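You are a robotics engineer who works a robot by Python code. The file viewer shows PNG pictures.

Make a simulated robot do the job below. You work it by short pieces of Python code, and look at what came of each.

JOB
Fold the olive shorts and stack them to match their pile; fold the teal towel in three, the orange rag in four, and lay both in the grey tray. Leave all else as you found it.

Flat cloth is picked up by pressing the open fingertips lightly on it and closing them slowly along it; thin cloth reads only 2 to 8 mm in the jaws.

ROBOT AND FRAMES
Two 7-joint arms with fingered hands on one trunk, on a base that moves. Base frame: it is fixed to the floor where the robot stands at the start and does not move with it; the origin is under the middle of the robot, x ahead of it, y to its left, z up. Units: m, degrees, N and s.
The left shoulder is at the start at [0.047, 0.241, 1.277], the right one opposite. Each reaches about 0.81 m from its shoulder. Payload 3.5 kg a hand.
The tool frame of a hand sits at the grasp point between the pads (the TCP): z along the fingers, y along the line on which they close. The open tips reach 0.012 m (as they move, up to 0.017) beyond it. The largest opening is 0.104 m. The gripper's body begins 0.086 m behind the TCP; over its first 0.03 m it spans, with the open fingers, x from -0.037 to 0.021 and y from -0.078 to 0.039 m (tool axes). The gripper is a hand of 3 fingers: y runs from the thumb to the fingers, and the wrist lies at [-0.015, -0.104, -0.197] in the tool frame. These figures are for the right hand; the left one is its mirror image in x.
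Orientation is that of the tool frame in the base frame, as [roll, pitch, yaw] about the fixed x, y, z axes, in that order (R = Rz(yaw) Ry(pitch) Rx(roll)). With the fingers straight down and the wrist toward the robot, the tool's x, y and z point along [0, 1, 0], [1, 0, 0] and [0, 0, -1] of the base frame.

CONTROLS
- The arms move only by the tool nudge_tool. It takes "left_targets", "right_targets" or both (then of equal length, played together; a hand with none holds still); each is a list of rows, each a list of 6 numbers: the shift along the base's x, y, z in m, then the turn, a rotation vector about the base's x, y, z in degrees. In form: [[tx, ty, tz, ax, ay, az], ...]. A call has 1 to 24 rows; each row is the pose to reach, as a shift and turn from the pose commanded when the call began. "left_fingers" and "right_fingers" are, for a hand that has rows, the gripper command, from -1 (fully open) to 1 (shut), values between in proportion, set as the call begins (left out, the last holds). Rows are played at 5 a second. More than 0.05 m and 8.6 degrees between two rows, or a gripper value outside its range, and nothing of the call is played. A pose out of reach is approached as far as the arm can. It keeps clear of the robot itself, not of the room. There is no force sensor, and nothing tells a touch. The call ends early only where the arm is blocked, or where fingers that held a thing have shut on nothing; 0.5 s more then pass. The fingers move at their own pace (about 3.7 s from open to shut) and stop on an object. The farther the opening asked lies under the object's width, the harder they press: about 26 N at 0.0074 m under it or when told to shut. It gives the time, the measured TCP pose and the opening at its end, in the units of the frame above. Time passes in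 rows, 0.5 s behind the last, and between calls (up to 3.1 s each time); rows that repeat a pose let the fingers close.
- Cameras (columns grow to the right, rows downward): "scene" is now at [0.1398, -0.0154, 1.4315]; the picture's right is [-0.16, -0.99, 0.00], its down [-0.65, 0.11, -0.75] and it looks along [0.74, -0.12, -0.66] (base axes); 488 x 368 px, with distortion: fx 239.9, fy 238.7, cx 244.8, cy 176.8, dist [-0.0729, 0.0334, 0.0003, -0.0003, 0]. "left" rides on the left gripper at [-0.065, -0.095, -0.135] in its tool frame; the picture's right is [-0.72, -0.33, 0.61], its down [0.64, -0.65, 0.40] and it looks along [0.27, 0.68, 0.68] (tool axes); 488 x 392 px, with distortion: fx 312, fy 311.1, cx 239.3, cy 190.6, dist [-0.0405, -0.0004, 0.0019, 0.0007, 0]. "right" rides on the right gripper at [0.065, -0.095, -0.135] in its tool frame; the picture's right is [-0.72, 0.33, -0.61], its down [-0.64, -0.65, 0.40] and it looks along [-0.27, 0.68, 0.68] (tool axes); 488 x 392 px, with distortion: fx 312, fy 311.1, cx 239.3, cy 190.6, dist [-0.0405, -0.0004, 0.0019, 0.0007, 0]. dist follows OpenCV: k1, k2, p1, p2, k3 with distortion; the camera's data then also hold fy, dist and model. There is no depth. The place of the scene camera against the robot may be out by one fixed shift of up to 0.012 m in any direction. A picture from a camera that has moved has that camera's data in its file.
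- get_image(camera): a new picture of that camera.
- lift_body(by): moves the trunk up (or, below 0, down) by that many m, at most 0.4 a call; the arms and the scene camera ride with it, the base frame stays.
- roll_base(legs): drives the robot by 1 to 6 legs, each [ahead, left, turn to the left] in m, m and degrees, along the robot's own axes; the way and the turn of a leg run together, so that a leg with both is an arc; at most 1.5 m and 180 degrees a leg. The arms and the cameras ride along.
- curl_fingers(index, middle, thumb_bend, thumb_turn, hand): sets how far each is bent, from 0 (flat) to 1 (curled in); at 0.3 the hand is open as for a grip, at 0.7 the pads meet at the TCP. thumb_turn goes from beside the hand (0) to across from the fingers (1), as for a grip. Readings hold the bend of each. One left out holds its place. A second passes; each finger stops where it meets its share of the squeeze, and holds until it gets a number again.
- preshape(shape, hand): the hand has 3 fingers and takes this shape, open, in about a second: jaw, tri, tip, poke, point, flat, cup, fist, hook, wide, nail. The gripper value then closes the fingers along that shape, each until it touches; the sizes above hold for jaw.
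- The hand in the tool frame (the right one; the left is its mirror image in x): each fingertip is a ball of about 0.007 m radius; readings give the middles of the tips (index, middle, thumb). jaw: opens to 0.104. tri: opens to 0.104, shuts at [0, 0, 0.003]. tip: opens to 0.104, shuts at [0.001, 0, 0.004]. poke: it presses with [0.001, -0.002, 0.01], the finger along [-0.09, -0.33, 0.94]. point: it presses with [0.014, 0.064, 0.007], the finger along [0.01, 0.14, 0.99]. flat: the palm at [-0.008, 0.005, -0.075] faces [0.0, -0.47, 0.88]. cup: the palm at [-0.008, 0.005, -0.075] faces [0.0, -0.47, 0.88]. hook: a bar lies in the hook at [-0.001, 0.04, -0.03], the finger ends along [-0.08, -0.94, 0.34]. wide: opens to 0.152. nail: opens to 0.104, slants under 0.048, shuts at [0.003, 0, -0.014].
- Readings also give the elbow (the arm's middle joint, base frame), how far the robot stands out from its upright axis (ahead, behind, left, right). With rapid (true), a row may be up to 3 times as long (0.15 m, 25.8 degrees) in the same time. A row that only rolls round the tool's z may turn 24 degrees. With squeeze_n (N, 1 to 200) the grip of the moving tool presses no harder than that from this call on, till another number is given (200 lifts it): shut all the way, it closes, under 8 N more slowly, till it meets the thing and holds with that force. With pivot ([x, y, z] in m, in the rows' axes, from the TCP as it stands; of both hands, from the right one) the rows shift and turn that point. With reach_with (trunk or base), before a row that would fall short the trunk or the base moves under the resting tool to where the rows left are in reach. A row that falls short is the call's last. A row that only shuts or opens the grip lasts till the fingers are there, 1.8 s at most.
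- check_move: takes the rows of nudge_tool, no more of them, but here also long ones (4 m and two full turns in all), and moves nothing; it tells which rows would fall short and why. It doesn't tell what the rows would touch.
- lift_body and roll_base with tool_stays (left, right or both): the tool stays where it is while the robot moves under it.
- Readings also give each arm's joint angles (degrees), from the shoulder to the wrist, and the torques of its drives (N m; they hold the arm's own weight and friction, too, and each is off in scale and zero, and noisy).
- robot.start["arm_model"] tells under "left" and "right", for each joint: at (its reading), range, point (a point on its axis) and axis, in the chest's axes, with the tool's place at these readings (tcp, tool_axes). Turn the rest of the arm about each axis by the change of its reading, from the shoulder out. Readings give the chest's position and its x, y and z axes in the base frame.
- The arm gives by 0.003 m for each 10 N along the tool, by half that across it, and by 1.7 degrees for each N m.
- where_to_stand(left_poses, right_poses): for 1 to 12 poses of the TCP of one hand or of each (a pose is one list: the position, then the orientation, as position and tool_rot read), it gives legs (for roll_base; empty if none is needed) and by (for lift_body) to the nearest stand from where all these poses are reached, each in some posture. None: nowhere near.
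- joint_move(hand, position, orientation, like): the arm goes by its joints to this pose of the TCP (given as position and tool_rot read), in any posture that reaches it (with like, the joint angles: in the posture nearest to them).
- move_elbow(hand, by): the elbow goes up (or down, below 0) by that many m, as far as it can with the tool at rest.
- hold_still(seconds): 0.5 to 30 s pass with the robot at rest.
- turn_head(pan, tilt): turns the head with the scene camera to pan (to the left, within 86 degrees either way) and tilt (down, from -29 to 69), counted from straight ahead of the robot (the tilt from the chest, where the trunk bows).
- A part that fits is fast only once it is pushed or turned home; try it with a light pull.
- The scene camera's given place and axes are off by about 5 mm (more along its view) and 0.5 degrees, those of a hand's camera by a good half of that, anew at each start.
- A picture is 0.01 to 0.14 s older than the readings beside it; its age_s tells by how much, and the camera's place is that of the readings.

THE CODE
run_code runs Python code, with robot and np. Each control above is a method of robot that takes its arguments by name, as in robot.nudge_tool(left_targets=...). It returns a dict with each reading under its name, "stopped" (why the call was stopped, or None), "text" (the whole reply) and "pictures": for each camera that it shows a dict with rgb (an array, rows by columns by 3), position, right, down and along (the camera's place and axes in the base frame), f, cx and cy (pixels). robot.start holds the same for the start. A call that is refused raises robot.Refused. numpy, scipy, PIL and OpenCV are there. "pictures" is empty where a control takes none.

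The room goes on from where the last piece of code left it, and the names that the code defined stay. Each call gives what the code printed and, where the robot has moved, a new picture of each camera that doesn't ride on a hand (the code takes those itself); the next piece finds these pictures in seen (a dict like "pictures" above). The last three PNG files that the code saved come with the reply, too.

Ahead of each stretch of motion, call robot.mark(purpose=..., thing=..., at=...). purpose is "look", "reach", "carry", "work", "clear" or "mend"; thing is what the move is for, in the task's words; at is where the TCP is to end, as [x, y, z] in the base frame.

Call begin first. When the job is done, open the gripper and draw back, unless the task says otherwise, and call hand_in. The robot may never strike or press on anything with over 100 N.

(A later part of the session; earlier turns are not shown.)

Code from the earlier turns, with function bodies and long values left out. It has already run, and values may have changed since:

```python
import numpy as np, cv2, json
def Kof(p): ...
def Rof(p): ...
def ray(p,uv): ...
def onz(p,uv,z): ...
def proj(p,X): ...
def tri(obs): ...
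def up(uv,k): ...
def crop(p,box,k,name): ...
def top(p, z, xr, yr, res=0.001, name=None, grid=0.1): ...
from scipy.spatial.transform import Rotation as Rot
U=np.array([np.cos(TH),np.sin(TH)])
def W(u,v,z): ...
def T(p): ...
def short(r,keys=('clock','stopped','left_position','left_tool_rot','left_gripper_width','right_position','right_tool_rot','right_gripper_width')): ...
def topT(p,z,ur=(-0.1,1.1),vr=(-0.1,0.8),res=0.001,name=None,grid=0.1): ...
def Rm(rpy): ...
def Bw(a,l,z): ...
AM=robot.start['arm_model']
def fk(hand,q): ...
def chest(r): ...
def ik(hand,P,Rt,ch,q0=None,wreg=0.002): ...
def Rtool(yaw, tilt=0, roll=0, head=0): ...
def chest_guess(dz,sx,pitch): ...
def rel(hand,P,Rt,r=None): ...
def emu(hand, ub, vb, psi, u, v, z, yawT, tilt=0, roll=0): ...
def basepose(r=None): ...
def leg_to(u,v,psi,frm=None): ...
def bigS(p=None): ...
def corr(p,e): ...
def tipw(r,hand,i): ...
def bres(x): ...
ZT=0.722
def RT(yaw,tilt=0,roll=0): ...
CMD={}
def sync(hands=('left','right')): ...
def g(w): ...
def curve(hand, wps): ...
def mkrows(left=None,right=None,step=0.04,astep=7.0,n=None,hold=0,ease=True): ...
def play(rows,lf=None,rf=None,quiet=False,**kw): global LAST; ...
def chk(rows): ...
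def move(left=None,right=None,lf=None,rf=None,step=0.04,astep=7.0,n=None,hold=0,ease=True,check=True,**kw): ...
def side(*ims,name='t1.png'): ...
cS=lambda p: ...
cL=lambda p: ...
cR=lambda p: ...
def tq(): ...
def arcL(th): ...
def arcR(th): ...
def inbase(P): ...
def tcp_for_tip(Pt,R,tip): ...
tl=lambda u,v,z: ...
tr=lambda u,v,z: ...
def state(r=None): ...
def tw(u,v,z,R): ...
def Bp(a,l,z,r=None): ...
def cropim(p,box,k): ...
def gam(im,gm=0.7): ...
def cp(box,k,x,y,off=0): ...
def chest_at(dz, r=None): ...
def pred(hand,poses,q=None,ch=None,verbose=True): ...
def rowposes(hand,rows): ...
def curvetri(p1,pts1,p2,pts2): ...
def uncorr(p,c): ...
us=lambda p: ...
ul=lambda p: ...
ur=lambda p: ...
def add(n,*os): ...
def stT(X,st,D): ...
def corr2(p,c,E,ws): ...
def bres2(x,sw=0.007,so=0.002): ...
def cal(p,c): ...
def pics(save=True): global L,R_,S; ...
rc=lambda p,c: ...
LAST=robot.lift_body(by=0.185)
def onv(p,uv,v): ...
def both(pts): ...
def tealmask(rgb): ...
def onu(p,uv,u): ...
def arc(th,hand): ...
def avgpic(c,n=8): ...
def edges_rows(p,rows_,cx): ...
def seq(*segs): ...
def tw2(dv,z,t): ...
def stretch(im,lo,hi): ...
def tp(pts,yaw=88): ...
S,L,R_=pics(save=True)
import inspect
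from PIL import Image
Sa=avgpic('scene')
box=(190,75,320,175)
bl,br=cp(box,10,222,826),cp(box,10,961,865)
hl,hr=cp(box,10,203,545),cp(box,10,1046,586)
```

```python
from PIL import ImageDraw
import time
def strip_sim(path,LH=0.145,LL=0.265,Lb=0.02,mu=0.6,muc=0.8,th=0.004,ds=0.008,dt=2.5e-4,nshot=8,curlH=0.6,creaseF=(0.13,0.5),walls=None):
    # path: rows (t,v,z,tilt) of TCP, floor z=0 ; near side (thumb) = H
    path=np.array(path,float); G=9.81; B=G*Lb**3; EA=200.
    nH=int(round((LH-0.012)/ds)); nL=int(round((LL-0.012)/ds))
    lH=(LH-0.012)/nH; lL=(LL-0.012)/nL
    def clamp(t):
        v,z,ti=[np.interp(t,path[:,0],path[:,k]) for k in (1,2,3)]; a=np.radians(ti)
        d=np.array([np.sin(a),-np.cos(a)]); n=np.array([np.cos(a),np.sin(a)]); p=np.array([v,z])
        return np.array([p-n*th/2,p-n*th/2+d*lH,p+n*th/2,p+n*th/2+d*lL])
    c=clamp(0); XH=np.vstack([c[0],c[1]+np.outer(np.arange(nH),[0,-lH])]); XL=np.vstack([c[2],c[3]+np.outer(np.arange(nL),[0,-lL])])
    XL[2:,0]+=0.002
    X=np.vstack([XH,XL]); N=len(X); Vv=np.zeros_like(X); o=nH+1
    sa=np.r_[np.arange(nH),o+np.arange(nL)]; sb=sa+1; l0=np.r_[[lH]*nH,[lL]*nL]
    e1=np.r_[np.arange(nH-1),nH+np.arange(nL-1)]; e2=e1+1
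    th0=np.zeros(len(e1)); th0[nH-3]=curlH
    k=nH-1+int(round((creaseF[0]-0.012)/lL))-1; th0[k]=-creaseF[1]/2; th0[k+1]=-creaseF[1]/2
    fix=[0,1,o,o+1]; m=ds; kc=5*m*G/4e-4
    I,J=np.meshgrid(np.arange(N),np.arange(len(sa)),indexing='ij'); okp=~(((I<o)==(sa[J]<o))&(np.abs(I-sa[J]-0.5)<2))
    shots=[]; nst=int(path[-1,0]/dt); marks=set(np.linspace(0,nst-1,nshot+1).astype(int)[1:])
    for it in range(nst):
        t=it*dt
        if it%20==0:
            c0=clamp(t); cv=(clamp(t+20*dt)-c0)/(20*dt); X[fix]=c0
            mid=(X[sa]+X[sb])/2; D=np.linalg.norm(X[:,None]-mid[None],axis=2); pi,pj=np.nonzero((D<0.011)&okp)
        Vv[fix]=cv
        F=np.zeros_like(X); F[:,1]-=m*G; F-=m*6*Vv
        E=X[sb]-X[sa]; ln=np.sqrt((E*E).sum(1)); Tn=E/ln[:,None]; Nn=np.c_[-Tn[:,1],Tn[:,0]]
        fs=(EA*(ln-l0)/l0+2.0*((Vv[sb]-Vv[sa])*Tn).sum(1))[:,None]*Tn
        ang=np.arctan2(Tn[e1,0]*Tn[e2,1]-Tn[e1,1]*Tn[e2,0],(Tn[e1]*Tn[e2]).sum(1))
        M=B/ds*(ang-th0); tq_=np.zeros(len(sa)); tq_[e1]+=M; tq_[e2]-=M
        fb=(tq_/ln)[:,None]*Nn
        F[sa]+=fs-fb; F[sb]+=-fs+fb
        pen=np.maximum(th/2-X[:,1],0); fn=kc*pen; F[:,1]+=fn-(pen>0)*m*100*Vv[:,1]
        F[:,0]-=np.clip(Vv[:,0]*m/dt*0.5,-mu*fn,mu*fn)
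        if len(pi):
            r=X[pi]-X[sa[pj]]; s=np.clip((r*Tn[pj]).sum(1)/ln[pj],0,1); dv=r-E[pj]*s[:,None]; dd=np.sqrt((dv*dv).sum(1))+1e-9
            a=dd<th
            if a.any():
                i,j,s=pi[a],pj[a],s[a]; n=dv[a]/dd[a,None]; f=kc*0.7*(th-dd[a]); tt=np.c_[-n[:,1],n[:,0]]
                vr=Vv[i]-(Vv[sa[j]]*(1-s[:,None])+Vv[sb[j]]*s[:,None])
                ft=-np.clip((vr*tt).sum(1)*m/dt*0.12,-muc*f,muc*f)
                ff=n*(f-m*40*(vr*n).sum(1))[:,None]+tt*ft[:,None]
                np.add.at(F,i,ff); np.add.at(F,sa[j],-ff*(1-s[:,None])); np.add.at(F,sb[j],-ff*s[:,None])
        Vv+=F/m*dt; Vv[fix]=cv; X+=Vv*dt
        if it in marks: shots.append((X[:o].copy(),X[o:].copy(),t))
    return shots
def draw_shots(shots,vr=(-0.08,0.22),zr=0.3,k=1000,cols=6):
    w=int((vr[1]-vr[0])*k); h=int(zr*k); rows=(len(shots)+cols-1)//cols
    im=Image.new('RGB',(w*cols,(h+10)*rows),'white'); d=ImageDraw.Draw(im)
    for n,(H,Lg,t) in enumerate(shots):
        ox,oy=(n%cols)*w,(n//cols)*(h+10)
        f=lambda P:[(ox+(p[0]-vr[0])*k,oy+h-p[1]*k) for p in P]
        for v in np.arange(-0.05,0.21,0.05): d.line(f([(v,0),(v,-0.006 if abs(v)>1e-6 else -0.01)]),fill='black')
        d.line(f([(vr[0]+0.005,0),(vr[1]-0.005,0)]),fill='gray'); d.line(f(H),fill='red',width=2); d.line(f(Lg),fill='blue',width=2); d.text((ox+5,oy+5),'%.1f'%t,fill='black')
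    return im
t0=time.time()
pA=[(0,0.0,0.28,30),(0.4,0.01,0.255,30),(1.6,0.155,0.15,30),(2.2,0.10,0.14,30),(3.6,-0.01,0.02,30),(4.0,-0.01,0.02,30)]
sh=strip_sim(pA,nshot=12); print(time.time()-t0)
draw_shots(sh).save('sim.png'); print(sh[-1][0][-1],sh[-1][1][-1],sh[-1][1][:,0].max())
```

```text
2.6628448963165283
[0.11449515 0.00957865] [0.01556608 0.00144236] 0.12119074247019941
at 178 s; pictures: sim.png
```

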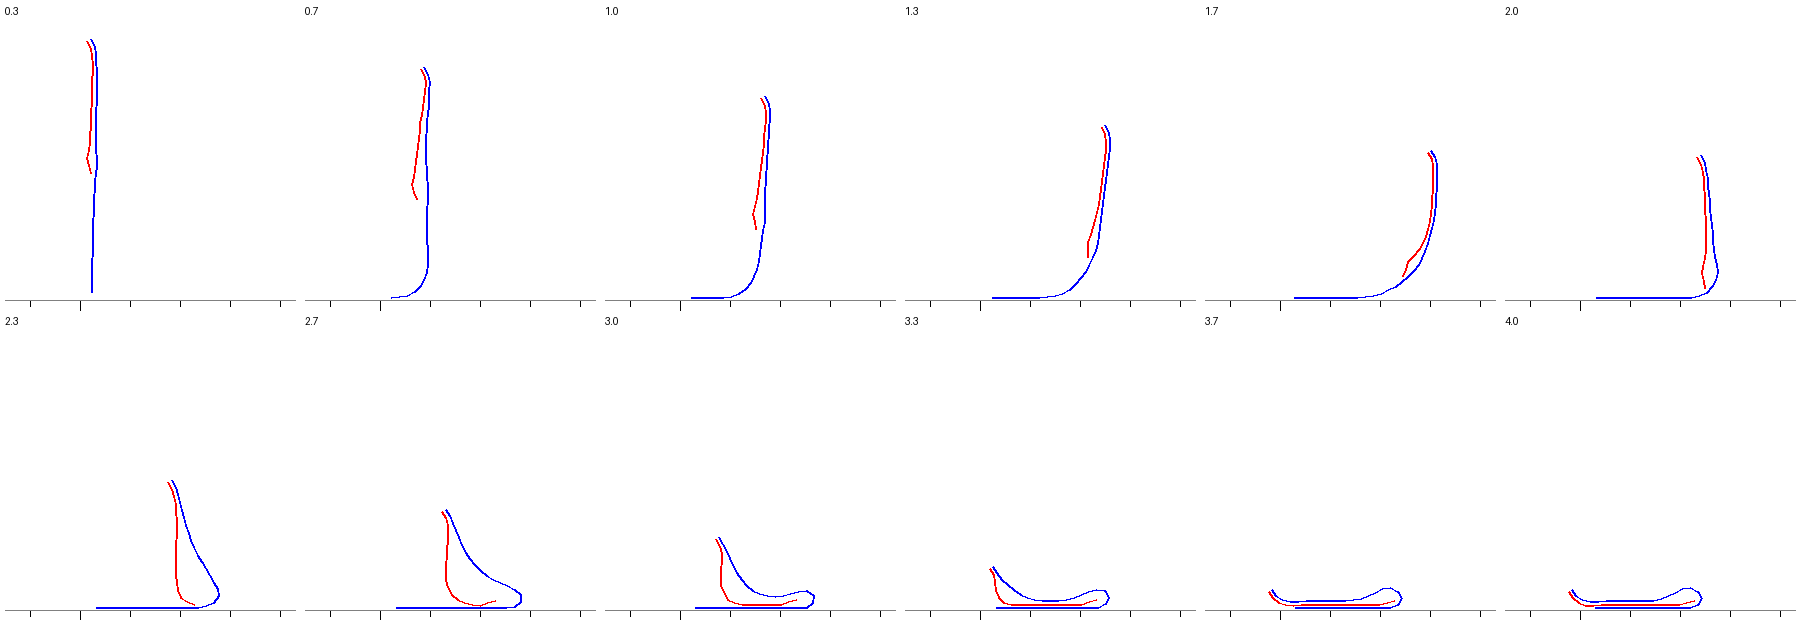

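```python
def summ(sh):
    H,Lg,_=sh[-1]; return dict(tcp=round(H[0,0],3),Fedge=round(Lg[-1,0],3),Hedge=H[-1].round(3),fold=round(Lg[:,0].max(),3),top=round(Lg[6:,1].max(),3))
allsh=[]
for (va,za,vb,zb,ve) in [(0.155,0.15,0.115,0.135,0.015),(0.16,0.135,0.115,0.125,0.015),(0.165,0.12,0.10,0.11,0.015),(0.165,0.12,0.10,0.11,0.0)]:
    p=[(0,0.0,0.28,30),(0.4,0.01,0.255,30),(1.6,va,za,30),(2.2,vb,zb,30),(3.6,ve,0.02,30),(4.0,ve,0.02,30)]
    sh=strip_sim(p,nshot=12); print(summ(sh)); allsh+=[sh[i] for i in (4,5,6,7,9,11)]
draw_shots(allsh,zr=0.17).save('sim.png')
```

```text
{'tcp': np.float64(0.013), 'Fedge': np.float64(0.02), 'Hedge': array([0.132, 0.018]), 'fold': np.float64(0.135), 'top': np.float64(0.023)}
{'tcp': np.float64(0.013), 'Fedge': np.float64(0.011), 'Hedge': array([0.1  , 0.004]), 'fold': np.float64(0.13), 'top': np.float64(0.026)}
{'tcp': np.float64(0.013), 'Fedge': np.float64(0.009), 'Hedge': array([0.099, 0.004]), 'fold': np.float64(0.13), 'top': np.float64(0.026)}
{'tcp': np.float64(-0.002), 'Fedge': np.float64(0.01), 'Hedge': array([0.119, 0.017]), 'fold': np.float64(0.124), 'top': np.float64(0.022)}
at 178 s; pictures: sim.png
```

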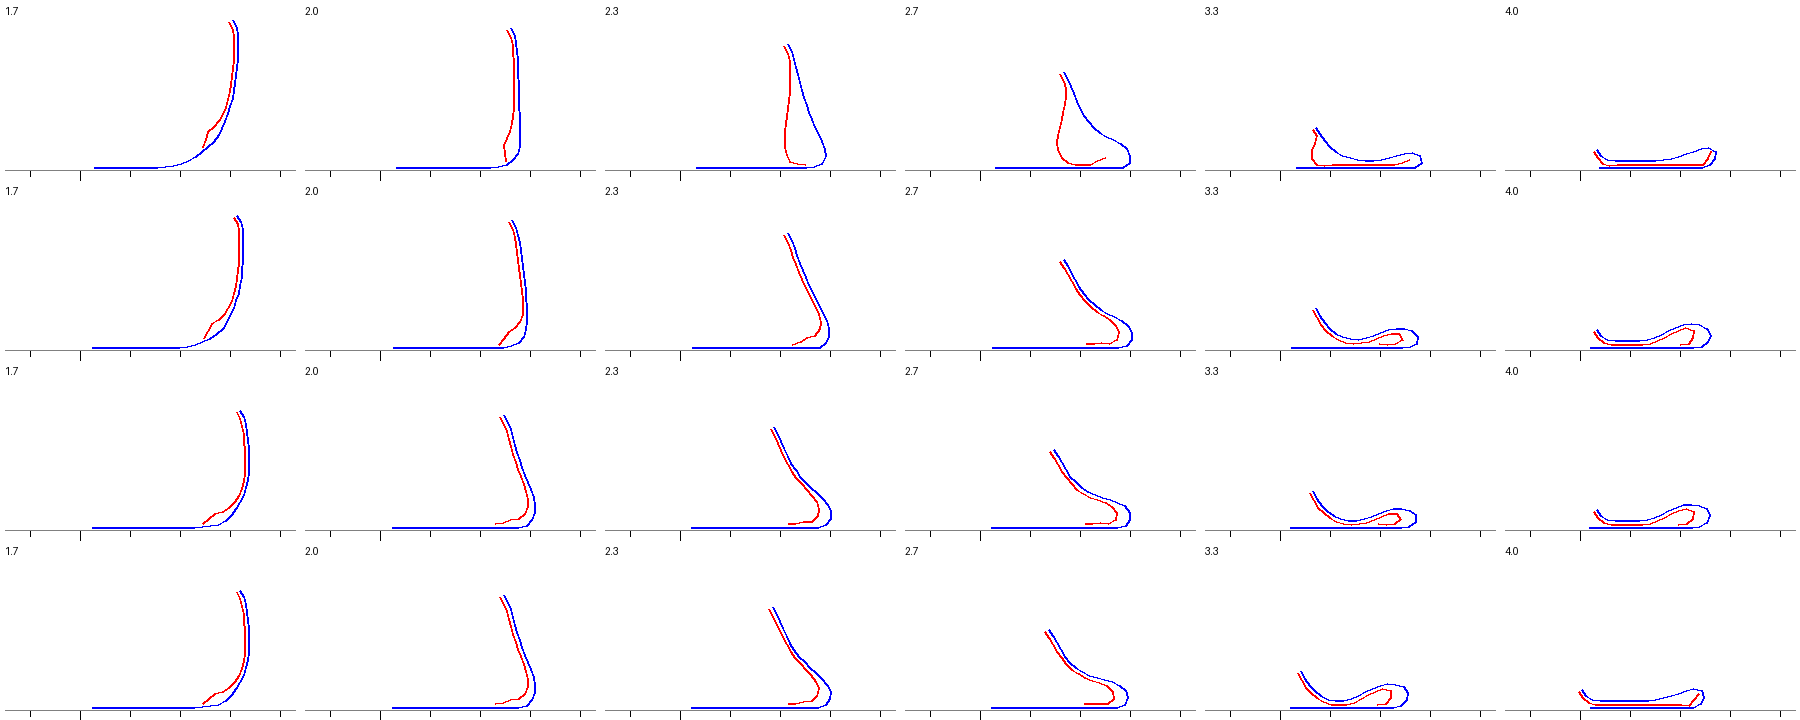

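```python
print(AM['left']['range'])
allsh=[]
for (va,za,vb,zb,ve,ti) in [(-0.15,0.145,-0.11,0.13,-0.012,0),(-0.14,0.15,-0.10,0.125,-0.015,-20)]:
    p=[(0,0.0,0.28,30),(0.4,-0.015,0.255,25),(1.6,va,za,10),(2.2,vb,zb,5),(3.6,ve,0.02,ti),(4.0,ve,0.02,ti)]
    sh=strip_sim(p,nshot=12); H,Lg,_=sh[-1]; print(H[0].round(3),H[-1].round(3),Lg[-1].round(3),Lg[:,0].min().round(3),H[6:,1].max().round(3)); allsh+=[sh[i] for i in (2,4,6,7,9,11)]
draw_shots(allsh,zr=0.2,vr=(-0.2,0.1)).save('sim.png')
def chest_tab(ub,vb,psi,dz):
    D=[0,-0.07,-0.15,-0.2,-0.28,-0.35]; X=[0.0275,0.0465,0.05,0.07,0.126,0.17]; Pi=[4.4,7.2,9,13,20.3,26]
    x=np.interp(-dz,-np.array(D),X); p=np.interp(-dz,-np.array(D),Pi)
    h=np.degrees(np.arctan2(U[1],U[0]))+psi; Rz=Rot.from_euler('z',h,degrees=True).as_matrix()
    return W(ub,vb,0)+Rz@[x,0,1.279+dz],Rz@Rot.from_euler('y',p,degrees=True).as_matrix()
for dz in (-0.2,-0.25,-0.3):
    ch=chest_tab(0.80,-0.21,88,dz); print('dz',dz)
    for (v,z,ti) in [(0.66,0.87,30),(0.66,0.87,45),(0.51,0.745,30),(0.50,0.745,0),(0.50,0.745,-15),(0.50,0.745,-25),(0.51,1.01,30)]:
        q,e,pp=ik('left',W(0.71,v,z),RT(88,ti),ch,q0=np.array(LAST['left_joint angles']),wreg=0.02); Rr=fk('left',q)[1]
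        print((v,z,ti),q,e,T(pp[3]).round(3))
```

```text
[[-66.0, 170.0], [-23.0, 147.0], [-147.0, 147.0], [2.0, 144.0], [-164.0, 164.0], [-115.0, 115.0], [-172.0, 172.0]]
[-0.014  0.02 ] [-0.13   0.004] [0.002 0.002] -0.121 0.019
[-0.017  0.021] [-0.134  0.003] [0.002 0.002] -0.123 0.02
dz -0.2
(0.66, 0.87, 30) [ 90.  -6. -41.  12.   2. -21.  40.] 0.0173 [0.625 0.181 1.027]
(0.66, 0.87, 45) [ 86.  -5. -59.  12. -41. -16.  99.] 0.0069 [0.624 0.175 1.002]
(0.51, 0.745, 30) [ 53.  13. -47.  74. -15. -47.  57.] 0.0 [0.521 0.097 0.86 ]
(0.5, 0.745, 0) [ 68.   5. -40.  55.  17. -67.  31.] 0.0 [0.562 0.149 0.92 ]
(0.5, 0.745, -15) [ 86.  -8. -29.  12.  19. -63.  16.] 0.0028 [0.629 0.177 1.014]
(0.5, 0.745, -25) [ 87.  -8. -26.  11.  20. -67.  14.] 0.0197 [0.627 0.179 1.019]
(0.51, 1.01, 30) [ 77.  13. -39.  89.   9. -78.  38.] 0.0 [0.521 0.167 0.966]
dz -0.25
(0.66, 0.87, 30) [ 89.   2. -42.  41.   7. -43.  36.] 0.0001 [0.582 0.216 0.949]
(0.66, 0.87, 45) [ 80.   6. -43.  52. -16. -35.  56.] 0.0 [0.561 0.2   0.902]
(0.51, 0.745, 30) [ 56.  17. -45.  91. -10. -59.  52.] 0.0 [0.501 0.122 0.804]
(0.5, 0.745, 0) [ 70.  10. -39.  74.  18. -81.  34.] 0.0 [0.539 0.176 0.86 ]
(0.5, 0.745, -15) [ 80.   2. -34.  52.  23. -87.  25.] 0.0 [0.579 0.202 0.906]
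(0.5, 0.745, -25) [ 96.  -8. -27.  15.  22. -80.  14.] 0.0008 [0.628 0.216 0.986]
(0.51, 1.01, 30) [ 85.  13. -36.  96.  11. -89.  36.] 0.0 [0.524 0.209 0.932]
dz -0.3
(0.66, 0.87, 30) [ 91.   7. -39.  60.   8. -58.  35.] 0.0 [0.557 0.246 0.887]
(0.66, 0.87, 45) [ 83.  11. -41.  70.  -9. -48.  48.] 0.0 [0.538 0.229 0.844]
(0.51, 0.745, 30) [ 60.  19. -42. 104.  -7. -71.  48.] 0.0 [0.492 0.154 0.755]
(0.5, 0.745, 0) [ 75.  12. -37.  87.  19. -93.  36.] 0.0 [0.53 0.21 0.81]
(0.5, 0.745, -15) [  83.    6.  -34.   69.   25. -100.   29.] 0.0 [0.561 0.232 0.848]
(0.5, 0.745, -25) [  90.    1.  -31.   50.   26. -102.   23.] 0.0 [0.587 0.245 0.884]
(0.51, 1.01, 30) [ 95.  11. -33. 100.  13. -99.  35.] 0.0 [0.531 0.25  0.908]
at 178 s; pictures: sim.png
```

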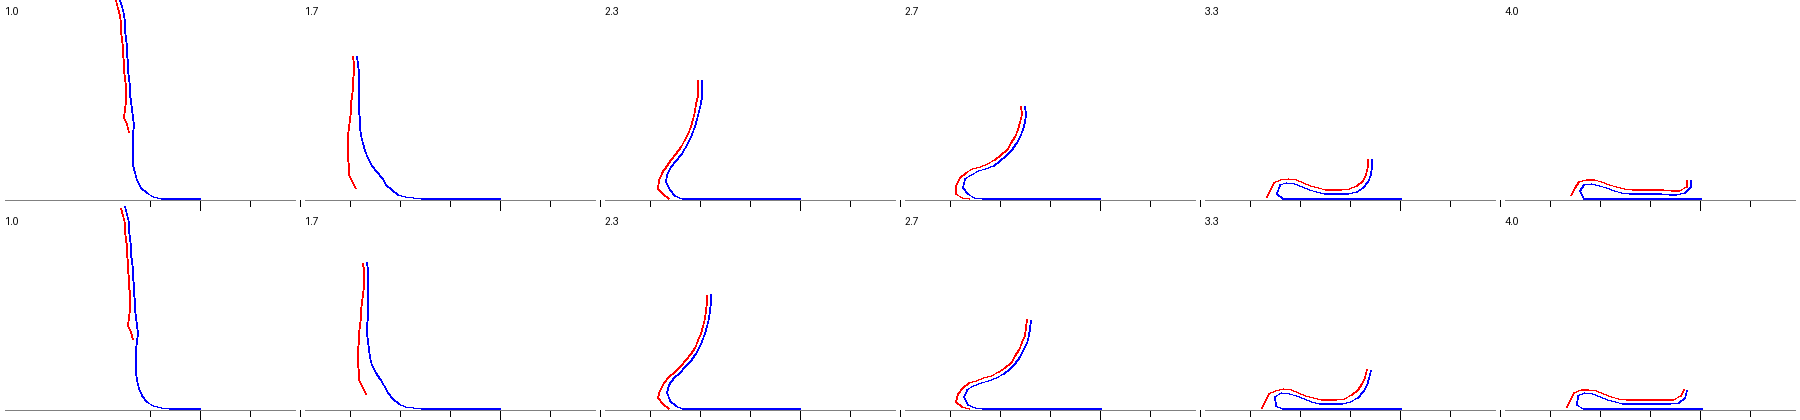

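```python
boxT=(360,95,488,200)
Image.fromarray(cropim(Sa,boxT,10)).save('c.png')
allsh=[]
for kw in [dict(Lb=0.013,mu=0.5,muc=0.8,curlH=0.3),dict(Lb=0.02,mu=0.8,muc=1.1,curlH=0.0),dict(Lb=0.028,mu=0.4,muc=0.7,curlH=0.5),dict(Lb=0.02,mu=0.3,muc=0.8,curlH=0.5)]:
    p=[(0,0.0,0.28,30),(0.4,0.01,0.255,30),(1.6,0.148,0.152,30),(2.1,0.118,0.135,30),(2.7,0.065,0.09,30),(3.7,0.012,0.02,30),(4.0,0.012,0.02,30)]
    sh=strip_sim(p,nshot=12,LH=0.142,**kw); print(kw,summ(sh)); allsh+=[sh[i] for i in (4,5,6,7,9,11)]
draw_shots(allsh,zr=0.17).save('sim.png')
```

```text
{'Lb': 0.013, 'mu': 0.5, 'muc': 0.8, 'curlH': 0.3} {'tcp': np.float64(0.01), 'Fedge': np.float64(0.013), 'Hedge': array([0.127, 0.006]), 'fold': np.float64(0.134), 'top': np.float64(0.013)}
{'Lb': 0.02, 'mu': 0.8, 'muc': 1.1, 'curlH': 0.0} {'tcp': np.float64(0.01), 'Fedge': np.float64(0.013), 'Hedge': array([0.13 , 0.013]), 'fold': np.float64(0.134), 'top': np.float64(0.018)}
{'Lb': 0.028, 'mu': 0.4, 'muc': 0.7, 'curlH': 0.5} {'tcp': np.float64(0.01), 'Fedge': np.float64(0.019), 'Hedge': array([0.129, 0.017]), 'fold': np.float64(0.133), 'top': np.float64(0.024)}
{'Lb': 0.02, 'mu': 0.3, 'muc': 0.8, 'curlH': 0.5} {'tcp': np.float64(0.01), 'Fedge': np.float64(0.021), 'Hedge': array([0.133, 0.011]), 'fold': np.float64(0.137), 'top': np.float64(0.019)}
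at 178 s; pictures: c.png, sim.png
```

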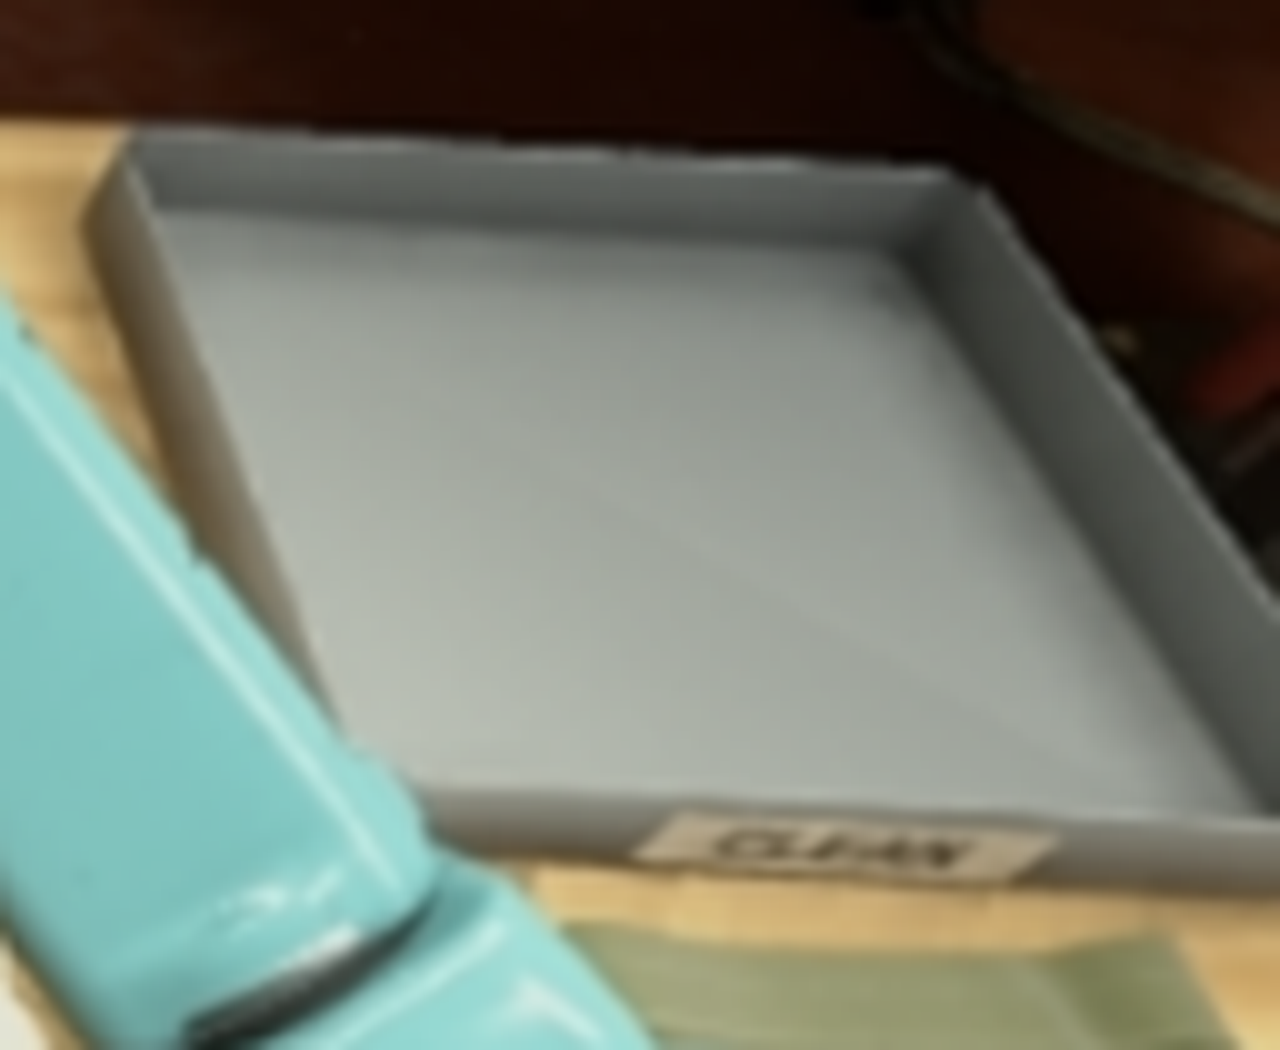

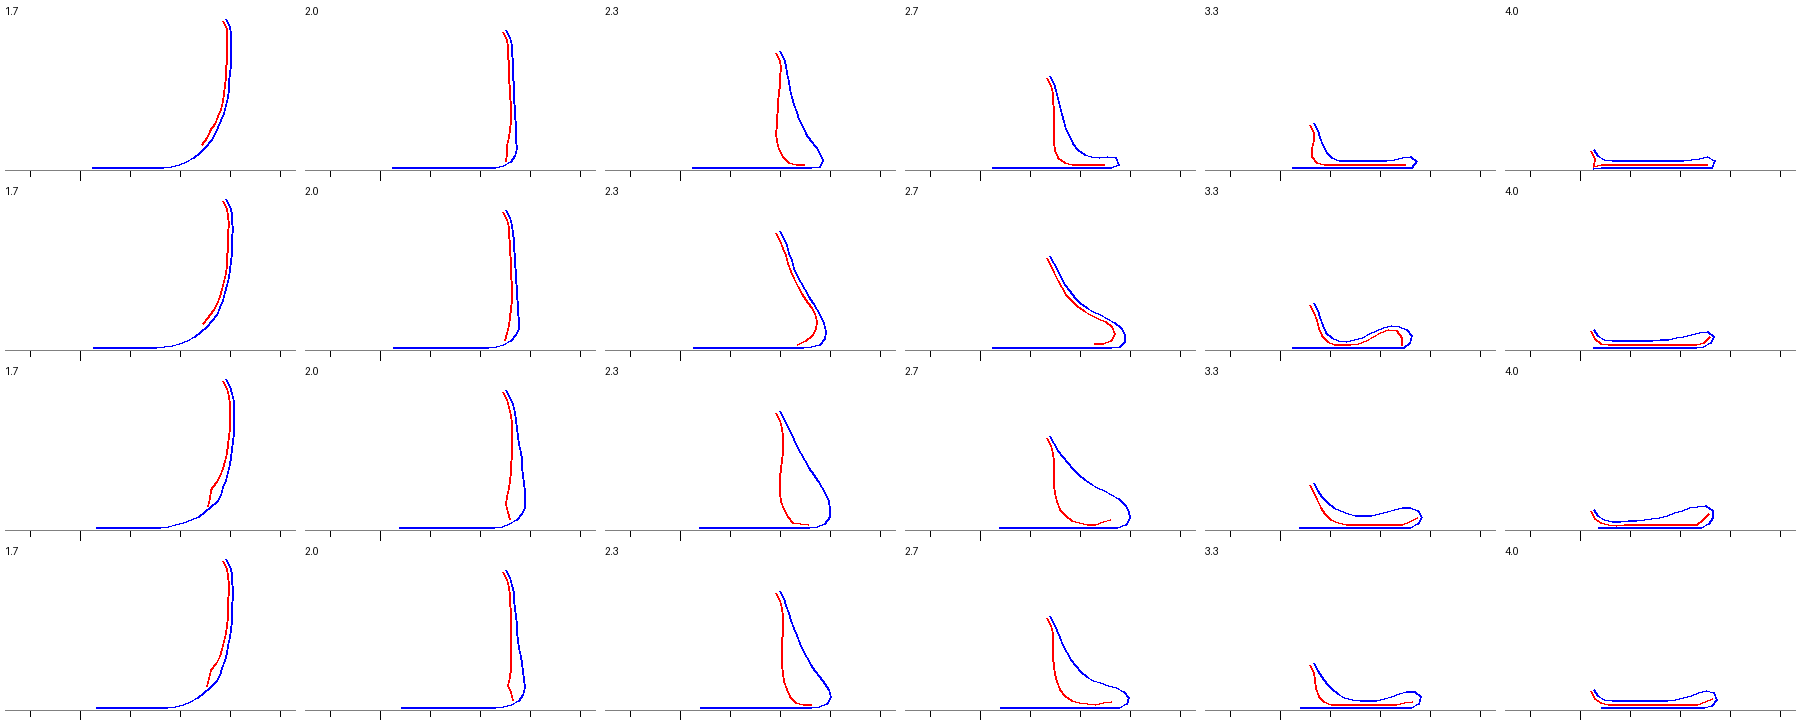

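```python
for nm,(x,y),z in [('farfloorL',(165,208),0.726),('farfloorR',(880,250),0.726),('rightfloor1',(915,280),0.726),('rightfloor2',(1250,800),0.726),('rimFL',(135,128),0.768),('rimFR',(945,172),0.768),('rimNL',(430,787),0.768),('rimNR',(1275,825),0.768),('outerNL',(470,858),0.722),('outerNR',(1275,900),0.722),('outL1',(82,225),0.722),('outL2',(170,490),0.722)]:
    print(nm,T(onz(Sa,cp(boxT,10,x,y),z)).round(4))
print(LAST['left_elbow'] if 'left_elbow' in LAST else [k for k in LAST])
uc=0.803
def tp2(pts,yaw=88,uc=0.803): return dict(left=[(W(uc-0.0942,v+0.0035,z),RT(yaw,t)) for v,z,t in pts],right=[(W(uc+0.0942,v-0.0035,z),RT(yaw,t)) for v,z,t in pts])
v0=0.495; zf=0.726
pts=[(v0-0.02,1.04,30),(v0,zf+0.28,30),(v0+0.01,zf+0.255,30),(v0+0.08,zf+0.2,32),(v0+0.148,zf+0.152,35),(v0+0.118,zf+0.135,33),(v0+0.065,zf+0.09,30),(v0+0.012,zf+0.02,30),(v0-0.04,zf+0.025,30)]
for dz in (-0.2,-0.22,-0.24):
    ch=chest_tab(0.785,-0.20,88,dz); print(dz)
    for h in ('left','right'):
        o=pred(h,tp2(pts)[h],ch=ch)
```

```text
farfloorL [0.6877 0.6547 0.726 ]
farfloorR [0.9724 0.6398 0.726 ]
rightfloor1 [0.9779 0.6226 0.726 ]
rightfloor2 [0.9644 0.3715 0.726 ]
rimFL [0.6559 0.6501 0.768 ]
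rimFR [0.9657 0.6358 0.768 ]
rimNL [0.6541 0.3414 0.768 ]
rimNR [0.913  0.3313 0.768 ]
outerNL [0.6949 0.347  0.722 ]
outerNR [0.9543 0.3345 0.722 ]
outL1 [0.6539 0.648  0.722 ]
outL2 [0.6448 0.5061 0.722 ]
[0.532, -0.835, 1.017]
-0.2
left end q [ 44.  15. -45.  91. -19. -57.  56.] maxerr 0.0001 elbow end [0.495 0.071 0.831] lowest [0.495 0.071 0.831]
right end q [ 42.  11. -42.  90. -21. -56.  52.] maxerr 0.0002 elbow end [1.075 0.044 0.823] lowest [1.075 0.044 0.823]
-0.22
left end q [ 46.  17. -45.  97. -17. -62.  54.] maxerr 0.0 elbow end [0.488 0.083 0.811] lowest [0.488 0.083 0.811]
right end q [ 43.  12. -40.  97. -20. -61.  49.] maxerr 0.0001 elbow end [1.077 0.052 0.799] lowest [1.077 0.052 0.799]
-0.24
left end q [ 48.  18. -46. 103. -15. -67.  53.] maxerr 0.0 elbow end [0.481 0.097 0.793] lowest [0.481 0.097 0.793]
right end q [ 44.  12. -40. 102. -18. -65.  47.] maxerr 0.0 elbow end [1.08  0.063 0.778] lowest [1.08  0.063 0.778]
at 178 s; pictures: none, as the robot has not moved
```

```python
robot.mark(purpose='carry',thing='teal towel',at=[float(x) for x in W(0.80,0.475,1.05)])
r=move(**tp([(0.45,1.055,30)]),step=0.03)
LAST=robot.roll_base(legs=[leg_to(0.79,-0.20,90.3)]); print(LAST['text'][:300]); sync(); state(); print(basepose())
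S,L,R_=pics(); bigS()
```

```text
t 178.9 stopped None
left T [0.0911 0.4537 1.0546] err [ 0.2 -0.3 -0.4] rot [150.3, -0.3, -169.7] w 0.0 q [62.7, 13.4, -45.9, 90.5, 2.7, -71.7, 45.3]
right T [0.2793 0.445  1.0548] err [-0.  -1.  -0.2] rot [150.1, 0.0, -169.9] w 0.0 q [57.7, 12.8, -39.8, 95.2, -2.8, -76.3, 43.3]
elbows [-0.116  0.095  1.055] [0.464 0.088 1.035]
clock: 182.5
left_position: [1.2511, -0.2575, 1.0547]
left_tool_rot: [150.3, -0.3, -170.0]
left_gripper_width: 0.0
left_shape: jaw
left_bend: [0.7, 0.71, 0.69, 1.0]
left_fingertips: [[-0.006, 0.0062, 0.0039], [0.0104, 0.0056, 0.0023], [0.0001, -0.0098, 0.0027]]
left_joint angles: [62.7, 13.4, -45.9,
t 182.5 stopped None
left T [0.705  0.4804 1.0547] err [0. 0. 0.] rot [150.3, -0.3, -170.0] w 0.0 q [62.7, 13.4, -45.9, 90.5, 2.6, -71.7, 45.4]
right T [0.893  0.4709 1.0545] err [0. 0. 0.] rot [150.1, 0.0, -170.1] w 0.0 q [57.7, 12.8, -39.8, 95.2, -2.9, -76.2, 43.3]
elbows [0.497 0.123 1.055] [1.076 0.112 1.035]
(np.float64(0.7858690500960654), np.float64(-0.20101332319303533), np.float64(90.3))
at 183 s; pictures: scene, h.png, s1.png
```

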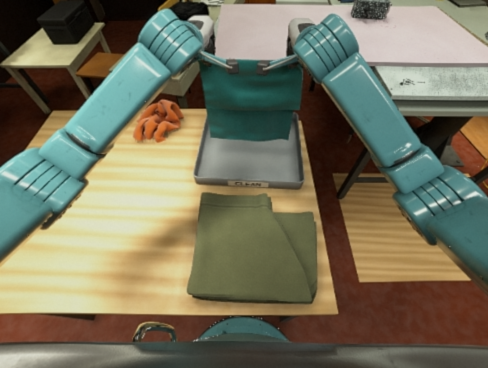

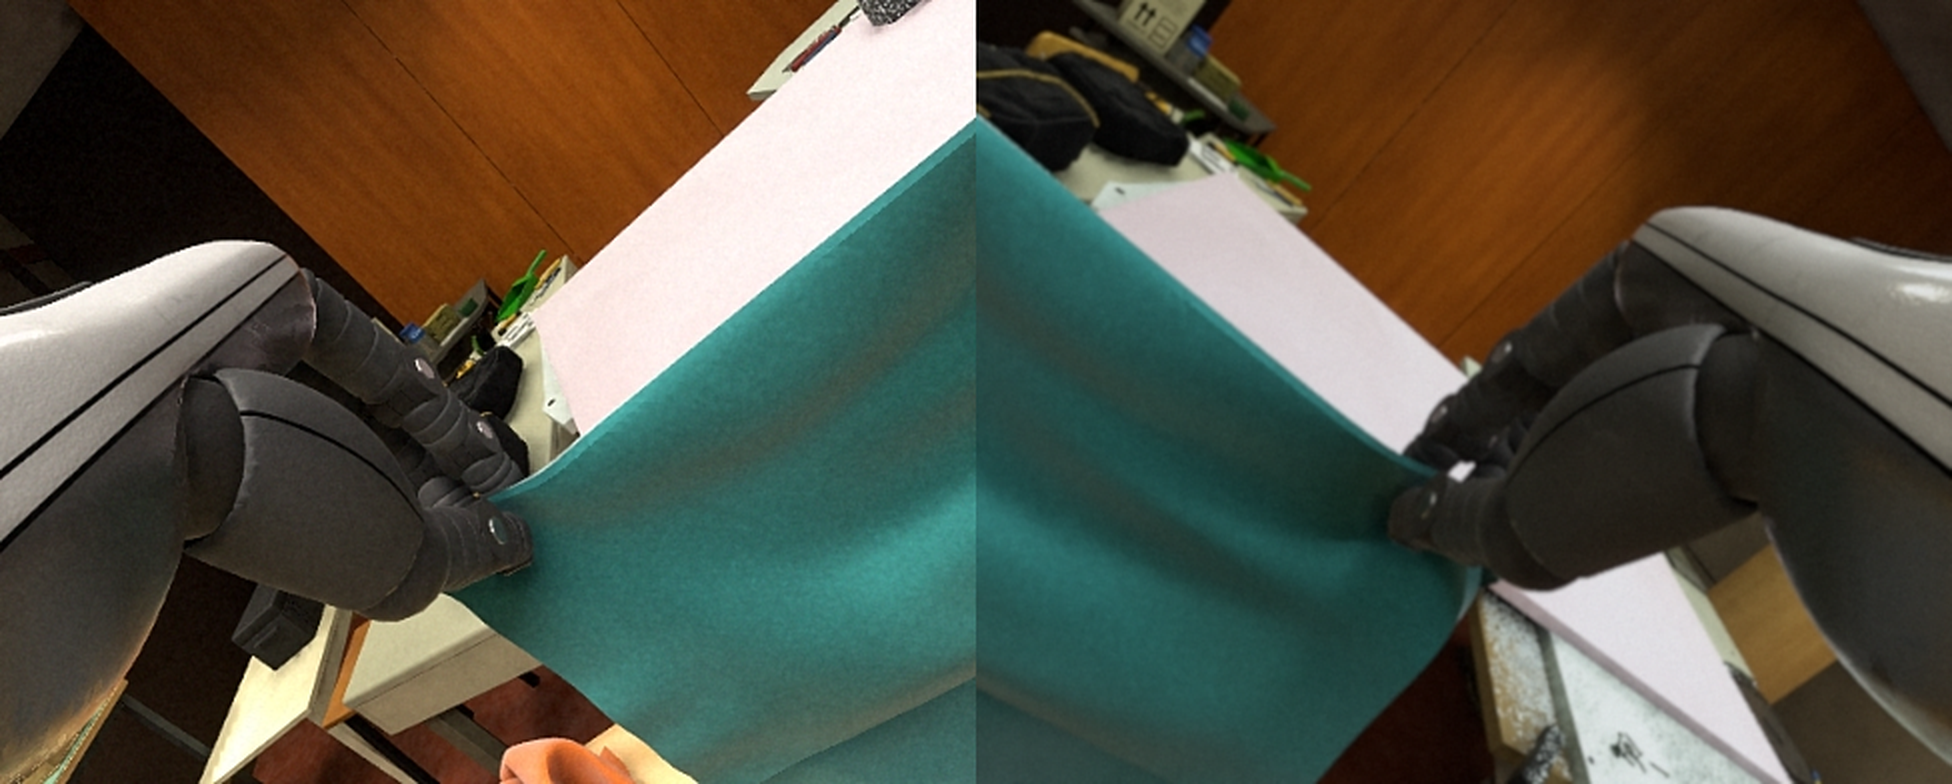

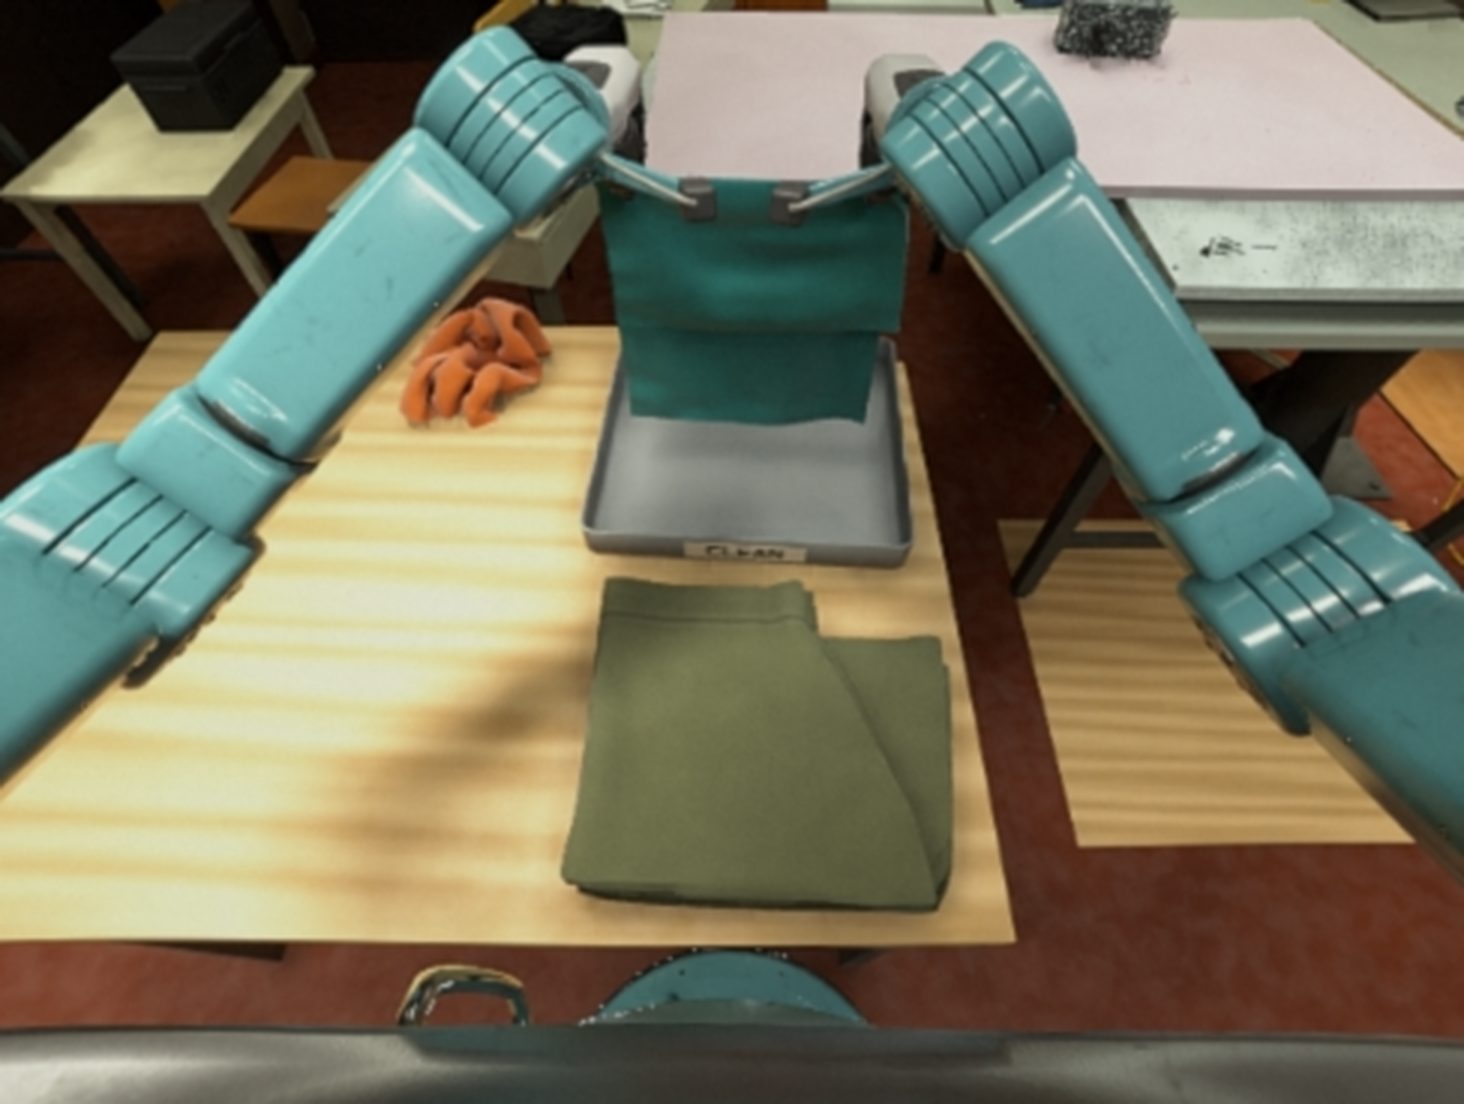

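```python
Sb=avgpic('scene'); Sb['rgb']=np.clip(Sb['rgb'],0,255).astype(np.uint8); Srag1=Sb
box=(185,95,315,200)
Image.fromarray(gam(cropim(Sb,box,10))).save('c.png')
boxr=(125,90,195,150)
Image.fromarray(gam(cropim(Sb,boxr,16),0.85)).save('c2.png')
print('table corners',T(onz(Sb,up((1015,941),3),ZT)),T(onz(Sb,up((158,333),3),ZT)))
```

```text
noise 1.0508681120104
table corners [ 1.00800981 -0.00351631  0.722     ] [-1.13717005e-04  7.03015459e-01  7.22000000e-01]
at 183 s; pictures: c.png, c2.png
```

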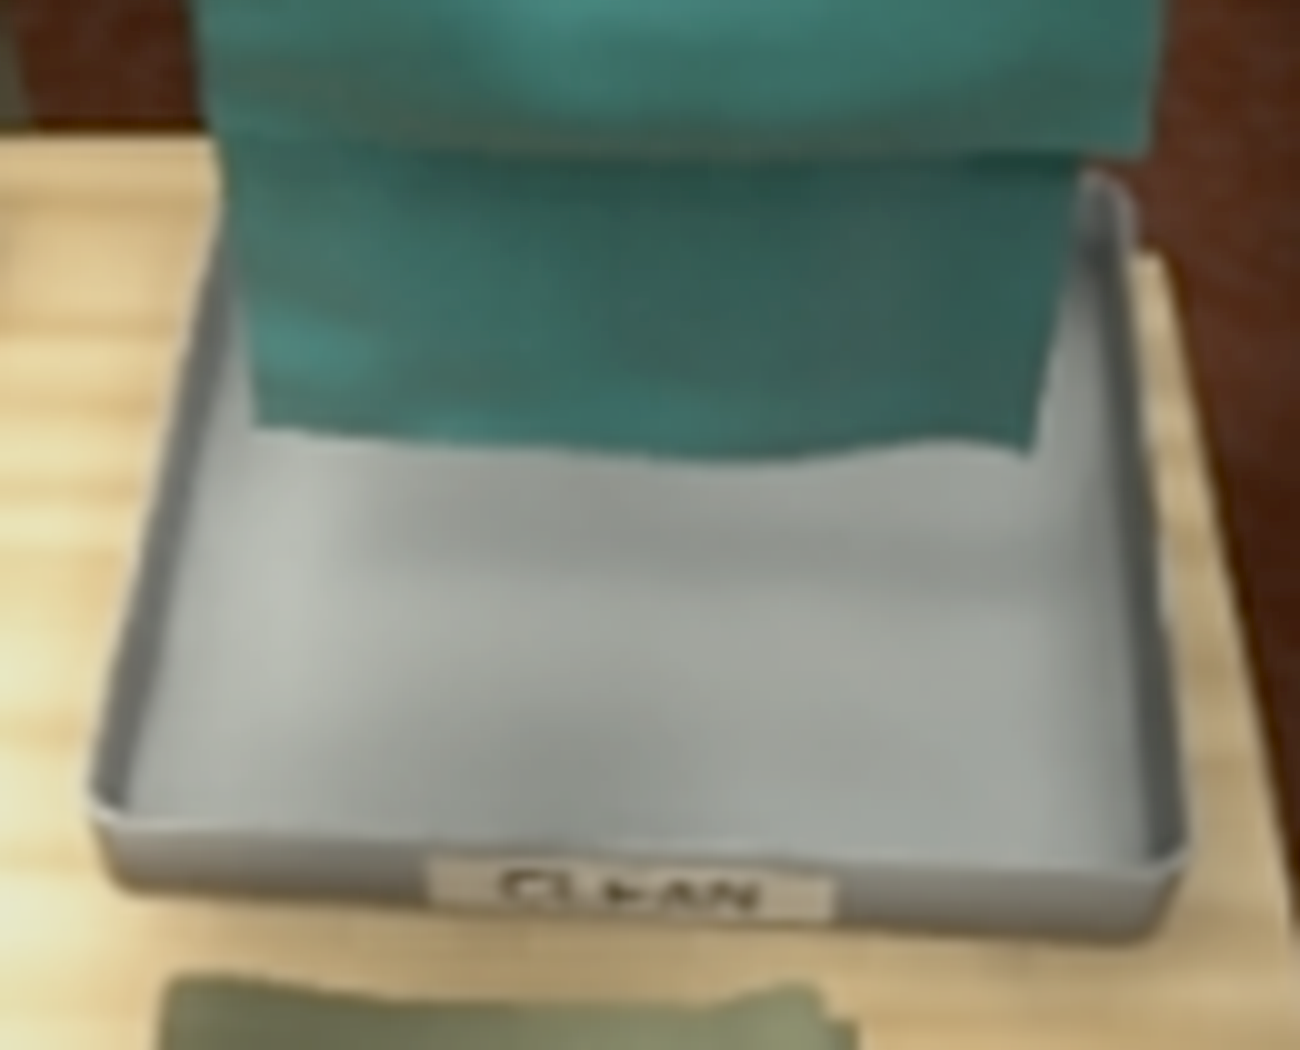

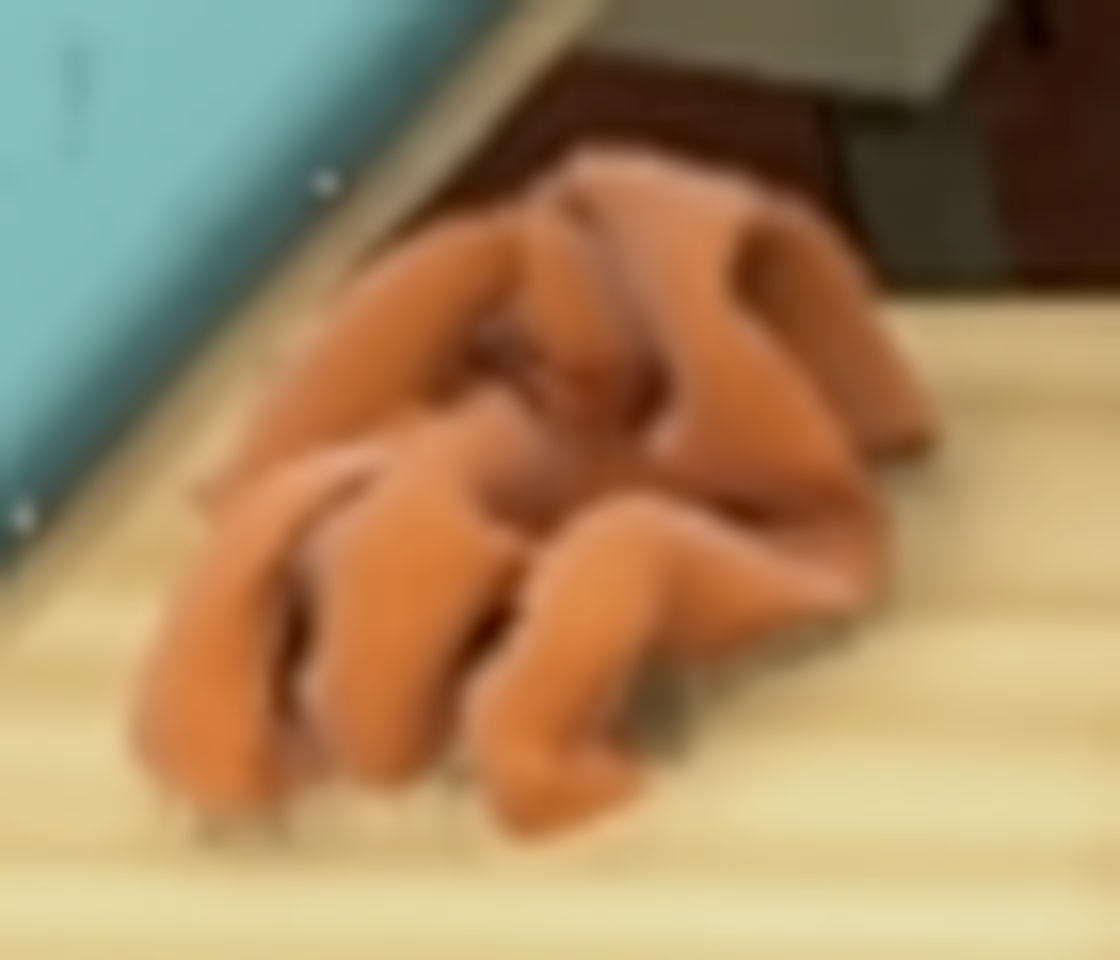

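```python
for nm,(x,y),z in [('floorL1',(130,800),0.726),('floorL2',(232,300),0.726),('floorR1',(1140,850),0.726),('floorR2',(1097,290),0.726),('rimNL',(125,820),0.768),('rimNR',(1140,870),0.768),('rimL',(92,790),0.768),('rimR',(1183,840),0.768),('rimFR',(1095,175),0.768),('outNL',(135,890),0.722),('outNR',(1130,942),0.722)]:
    print(nm,T(onz(Sb,cp(box,10,x,y),z)).round(4))
for v in (0.47,0.48,0.49,0.5):
    a,b=onv(Sb,cp(box,10,256,428),v+0.005),onv(Sb,cp(box,10,1030,460),v-0.005); print(v,a.round(4),b.round(4),np.linalg.norm(a-b).round(4),onv(Sb,cp(box,10,720,464),v).round(4))
for v in (0.46,0.47,0.48):
    a,b=onv(Sb,cp(box,10,207,125),v+0.005),onv(Sb,cp(box,10,1145,160),v-0.005); print('H',v,a.round(4),b.round(4),np.linalg.norm(a-b).round(4),onv(Sb,cp(box,10,720,165),v).round(4))
# triangulate with earlier view (hand-relative)
dP=(CMD['left'][0]+CMD['right'][0])/2-(W(0.0912,0.4442,0.9803)+W(0.2796,0.436,0.9804))/2
Sa2=dict(Sa); Sa2['position']=Sa['position']+dP
b0=(190,75,320,175)
X,e=tri([(Sa2,cp(b0,10,1046,586)),(Sb,cp(box,10,1145,160))]); print(T(X),e)
```

```text
floorL1 [0.6405 0.3836 0.726 ]
floorL2 [0.6498 0.6134 0.726 ]
floorR1 [0.9578 0.3676 0.726 ]
floorR2 [0.9727 0.6228 0.726 ]
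rimNL [0.6503 0.3465 0.768 ]
rimNR [0.9457 0.3318 0.768 ]
rimL [0.6392 0.3573 0.768 ]
rimR [0.9596 0.3426 0.768 ]
rimFR [0.9668 0.6381 0.768 ]
outNL [0.6453 0.3521 0.722 ]
outNR [0.9517 0.3361 0.722 ]
0.47 [0.6805 0.475  0.7999] [0.9218 0.465  0.7988] 0.2415 [0.8259 0.47   0.7903]
0.48 [0.6784 0.485  0.7897] [0.9243 0.475  0.7883] 0.2461 [0.8265 0.48   0.7798]
0.49 [0.6762 0.495  0.7794] [0.9268 0.485  0.7779] 0.2507 [0.8271 0.49   0.7692]
0.5 [0.6741 0.505  0.7692] [0.9292 0.495  0.7674] 0.2553 [0.8277 0.5    0.7587]
H 0.46 [0.6827 0.465  0.9261] [0.9334 0.455  0.9251] 0.2509 [0.8206 0.46   0.9175]
H 0.47 [0.6806 0.475  0.9181] [0.9362 0.465  0.9169] 0.2558 [0.8211 0.47   0.9093]
H 0.48 [0.6784 0.485  0.9101] [0.9389 0.475  0.9088] 0.2607 [0.8216 0.48   0.901 ]
[0.93024704 0.44938412 0.93010269] [0.0016, 0.0016]
at 183 s; pictures: none, as the robot has not moved
```

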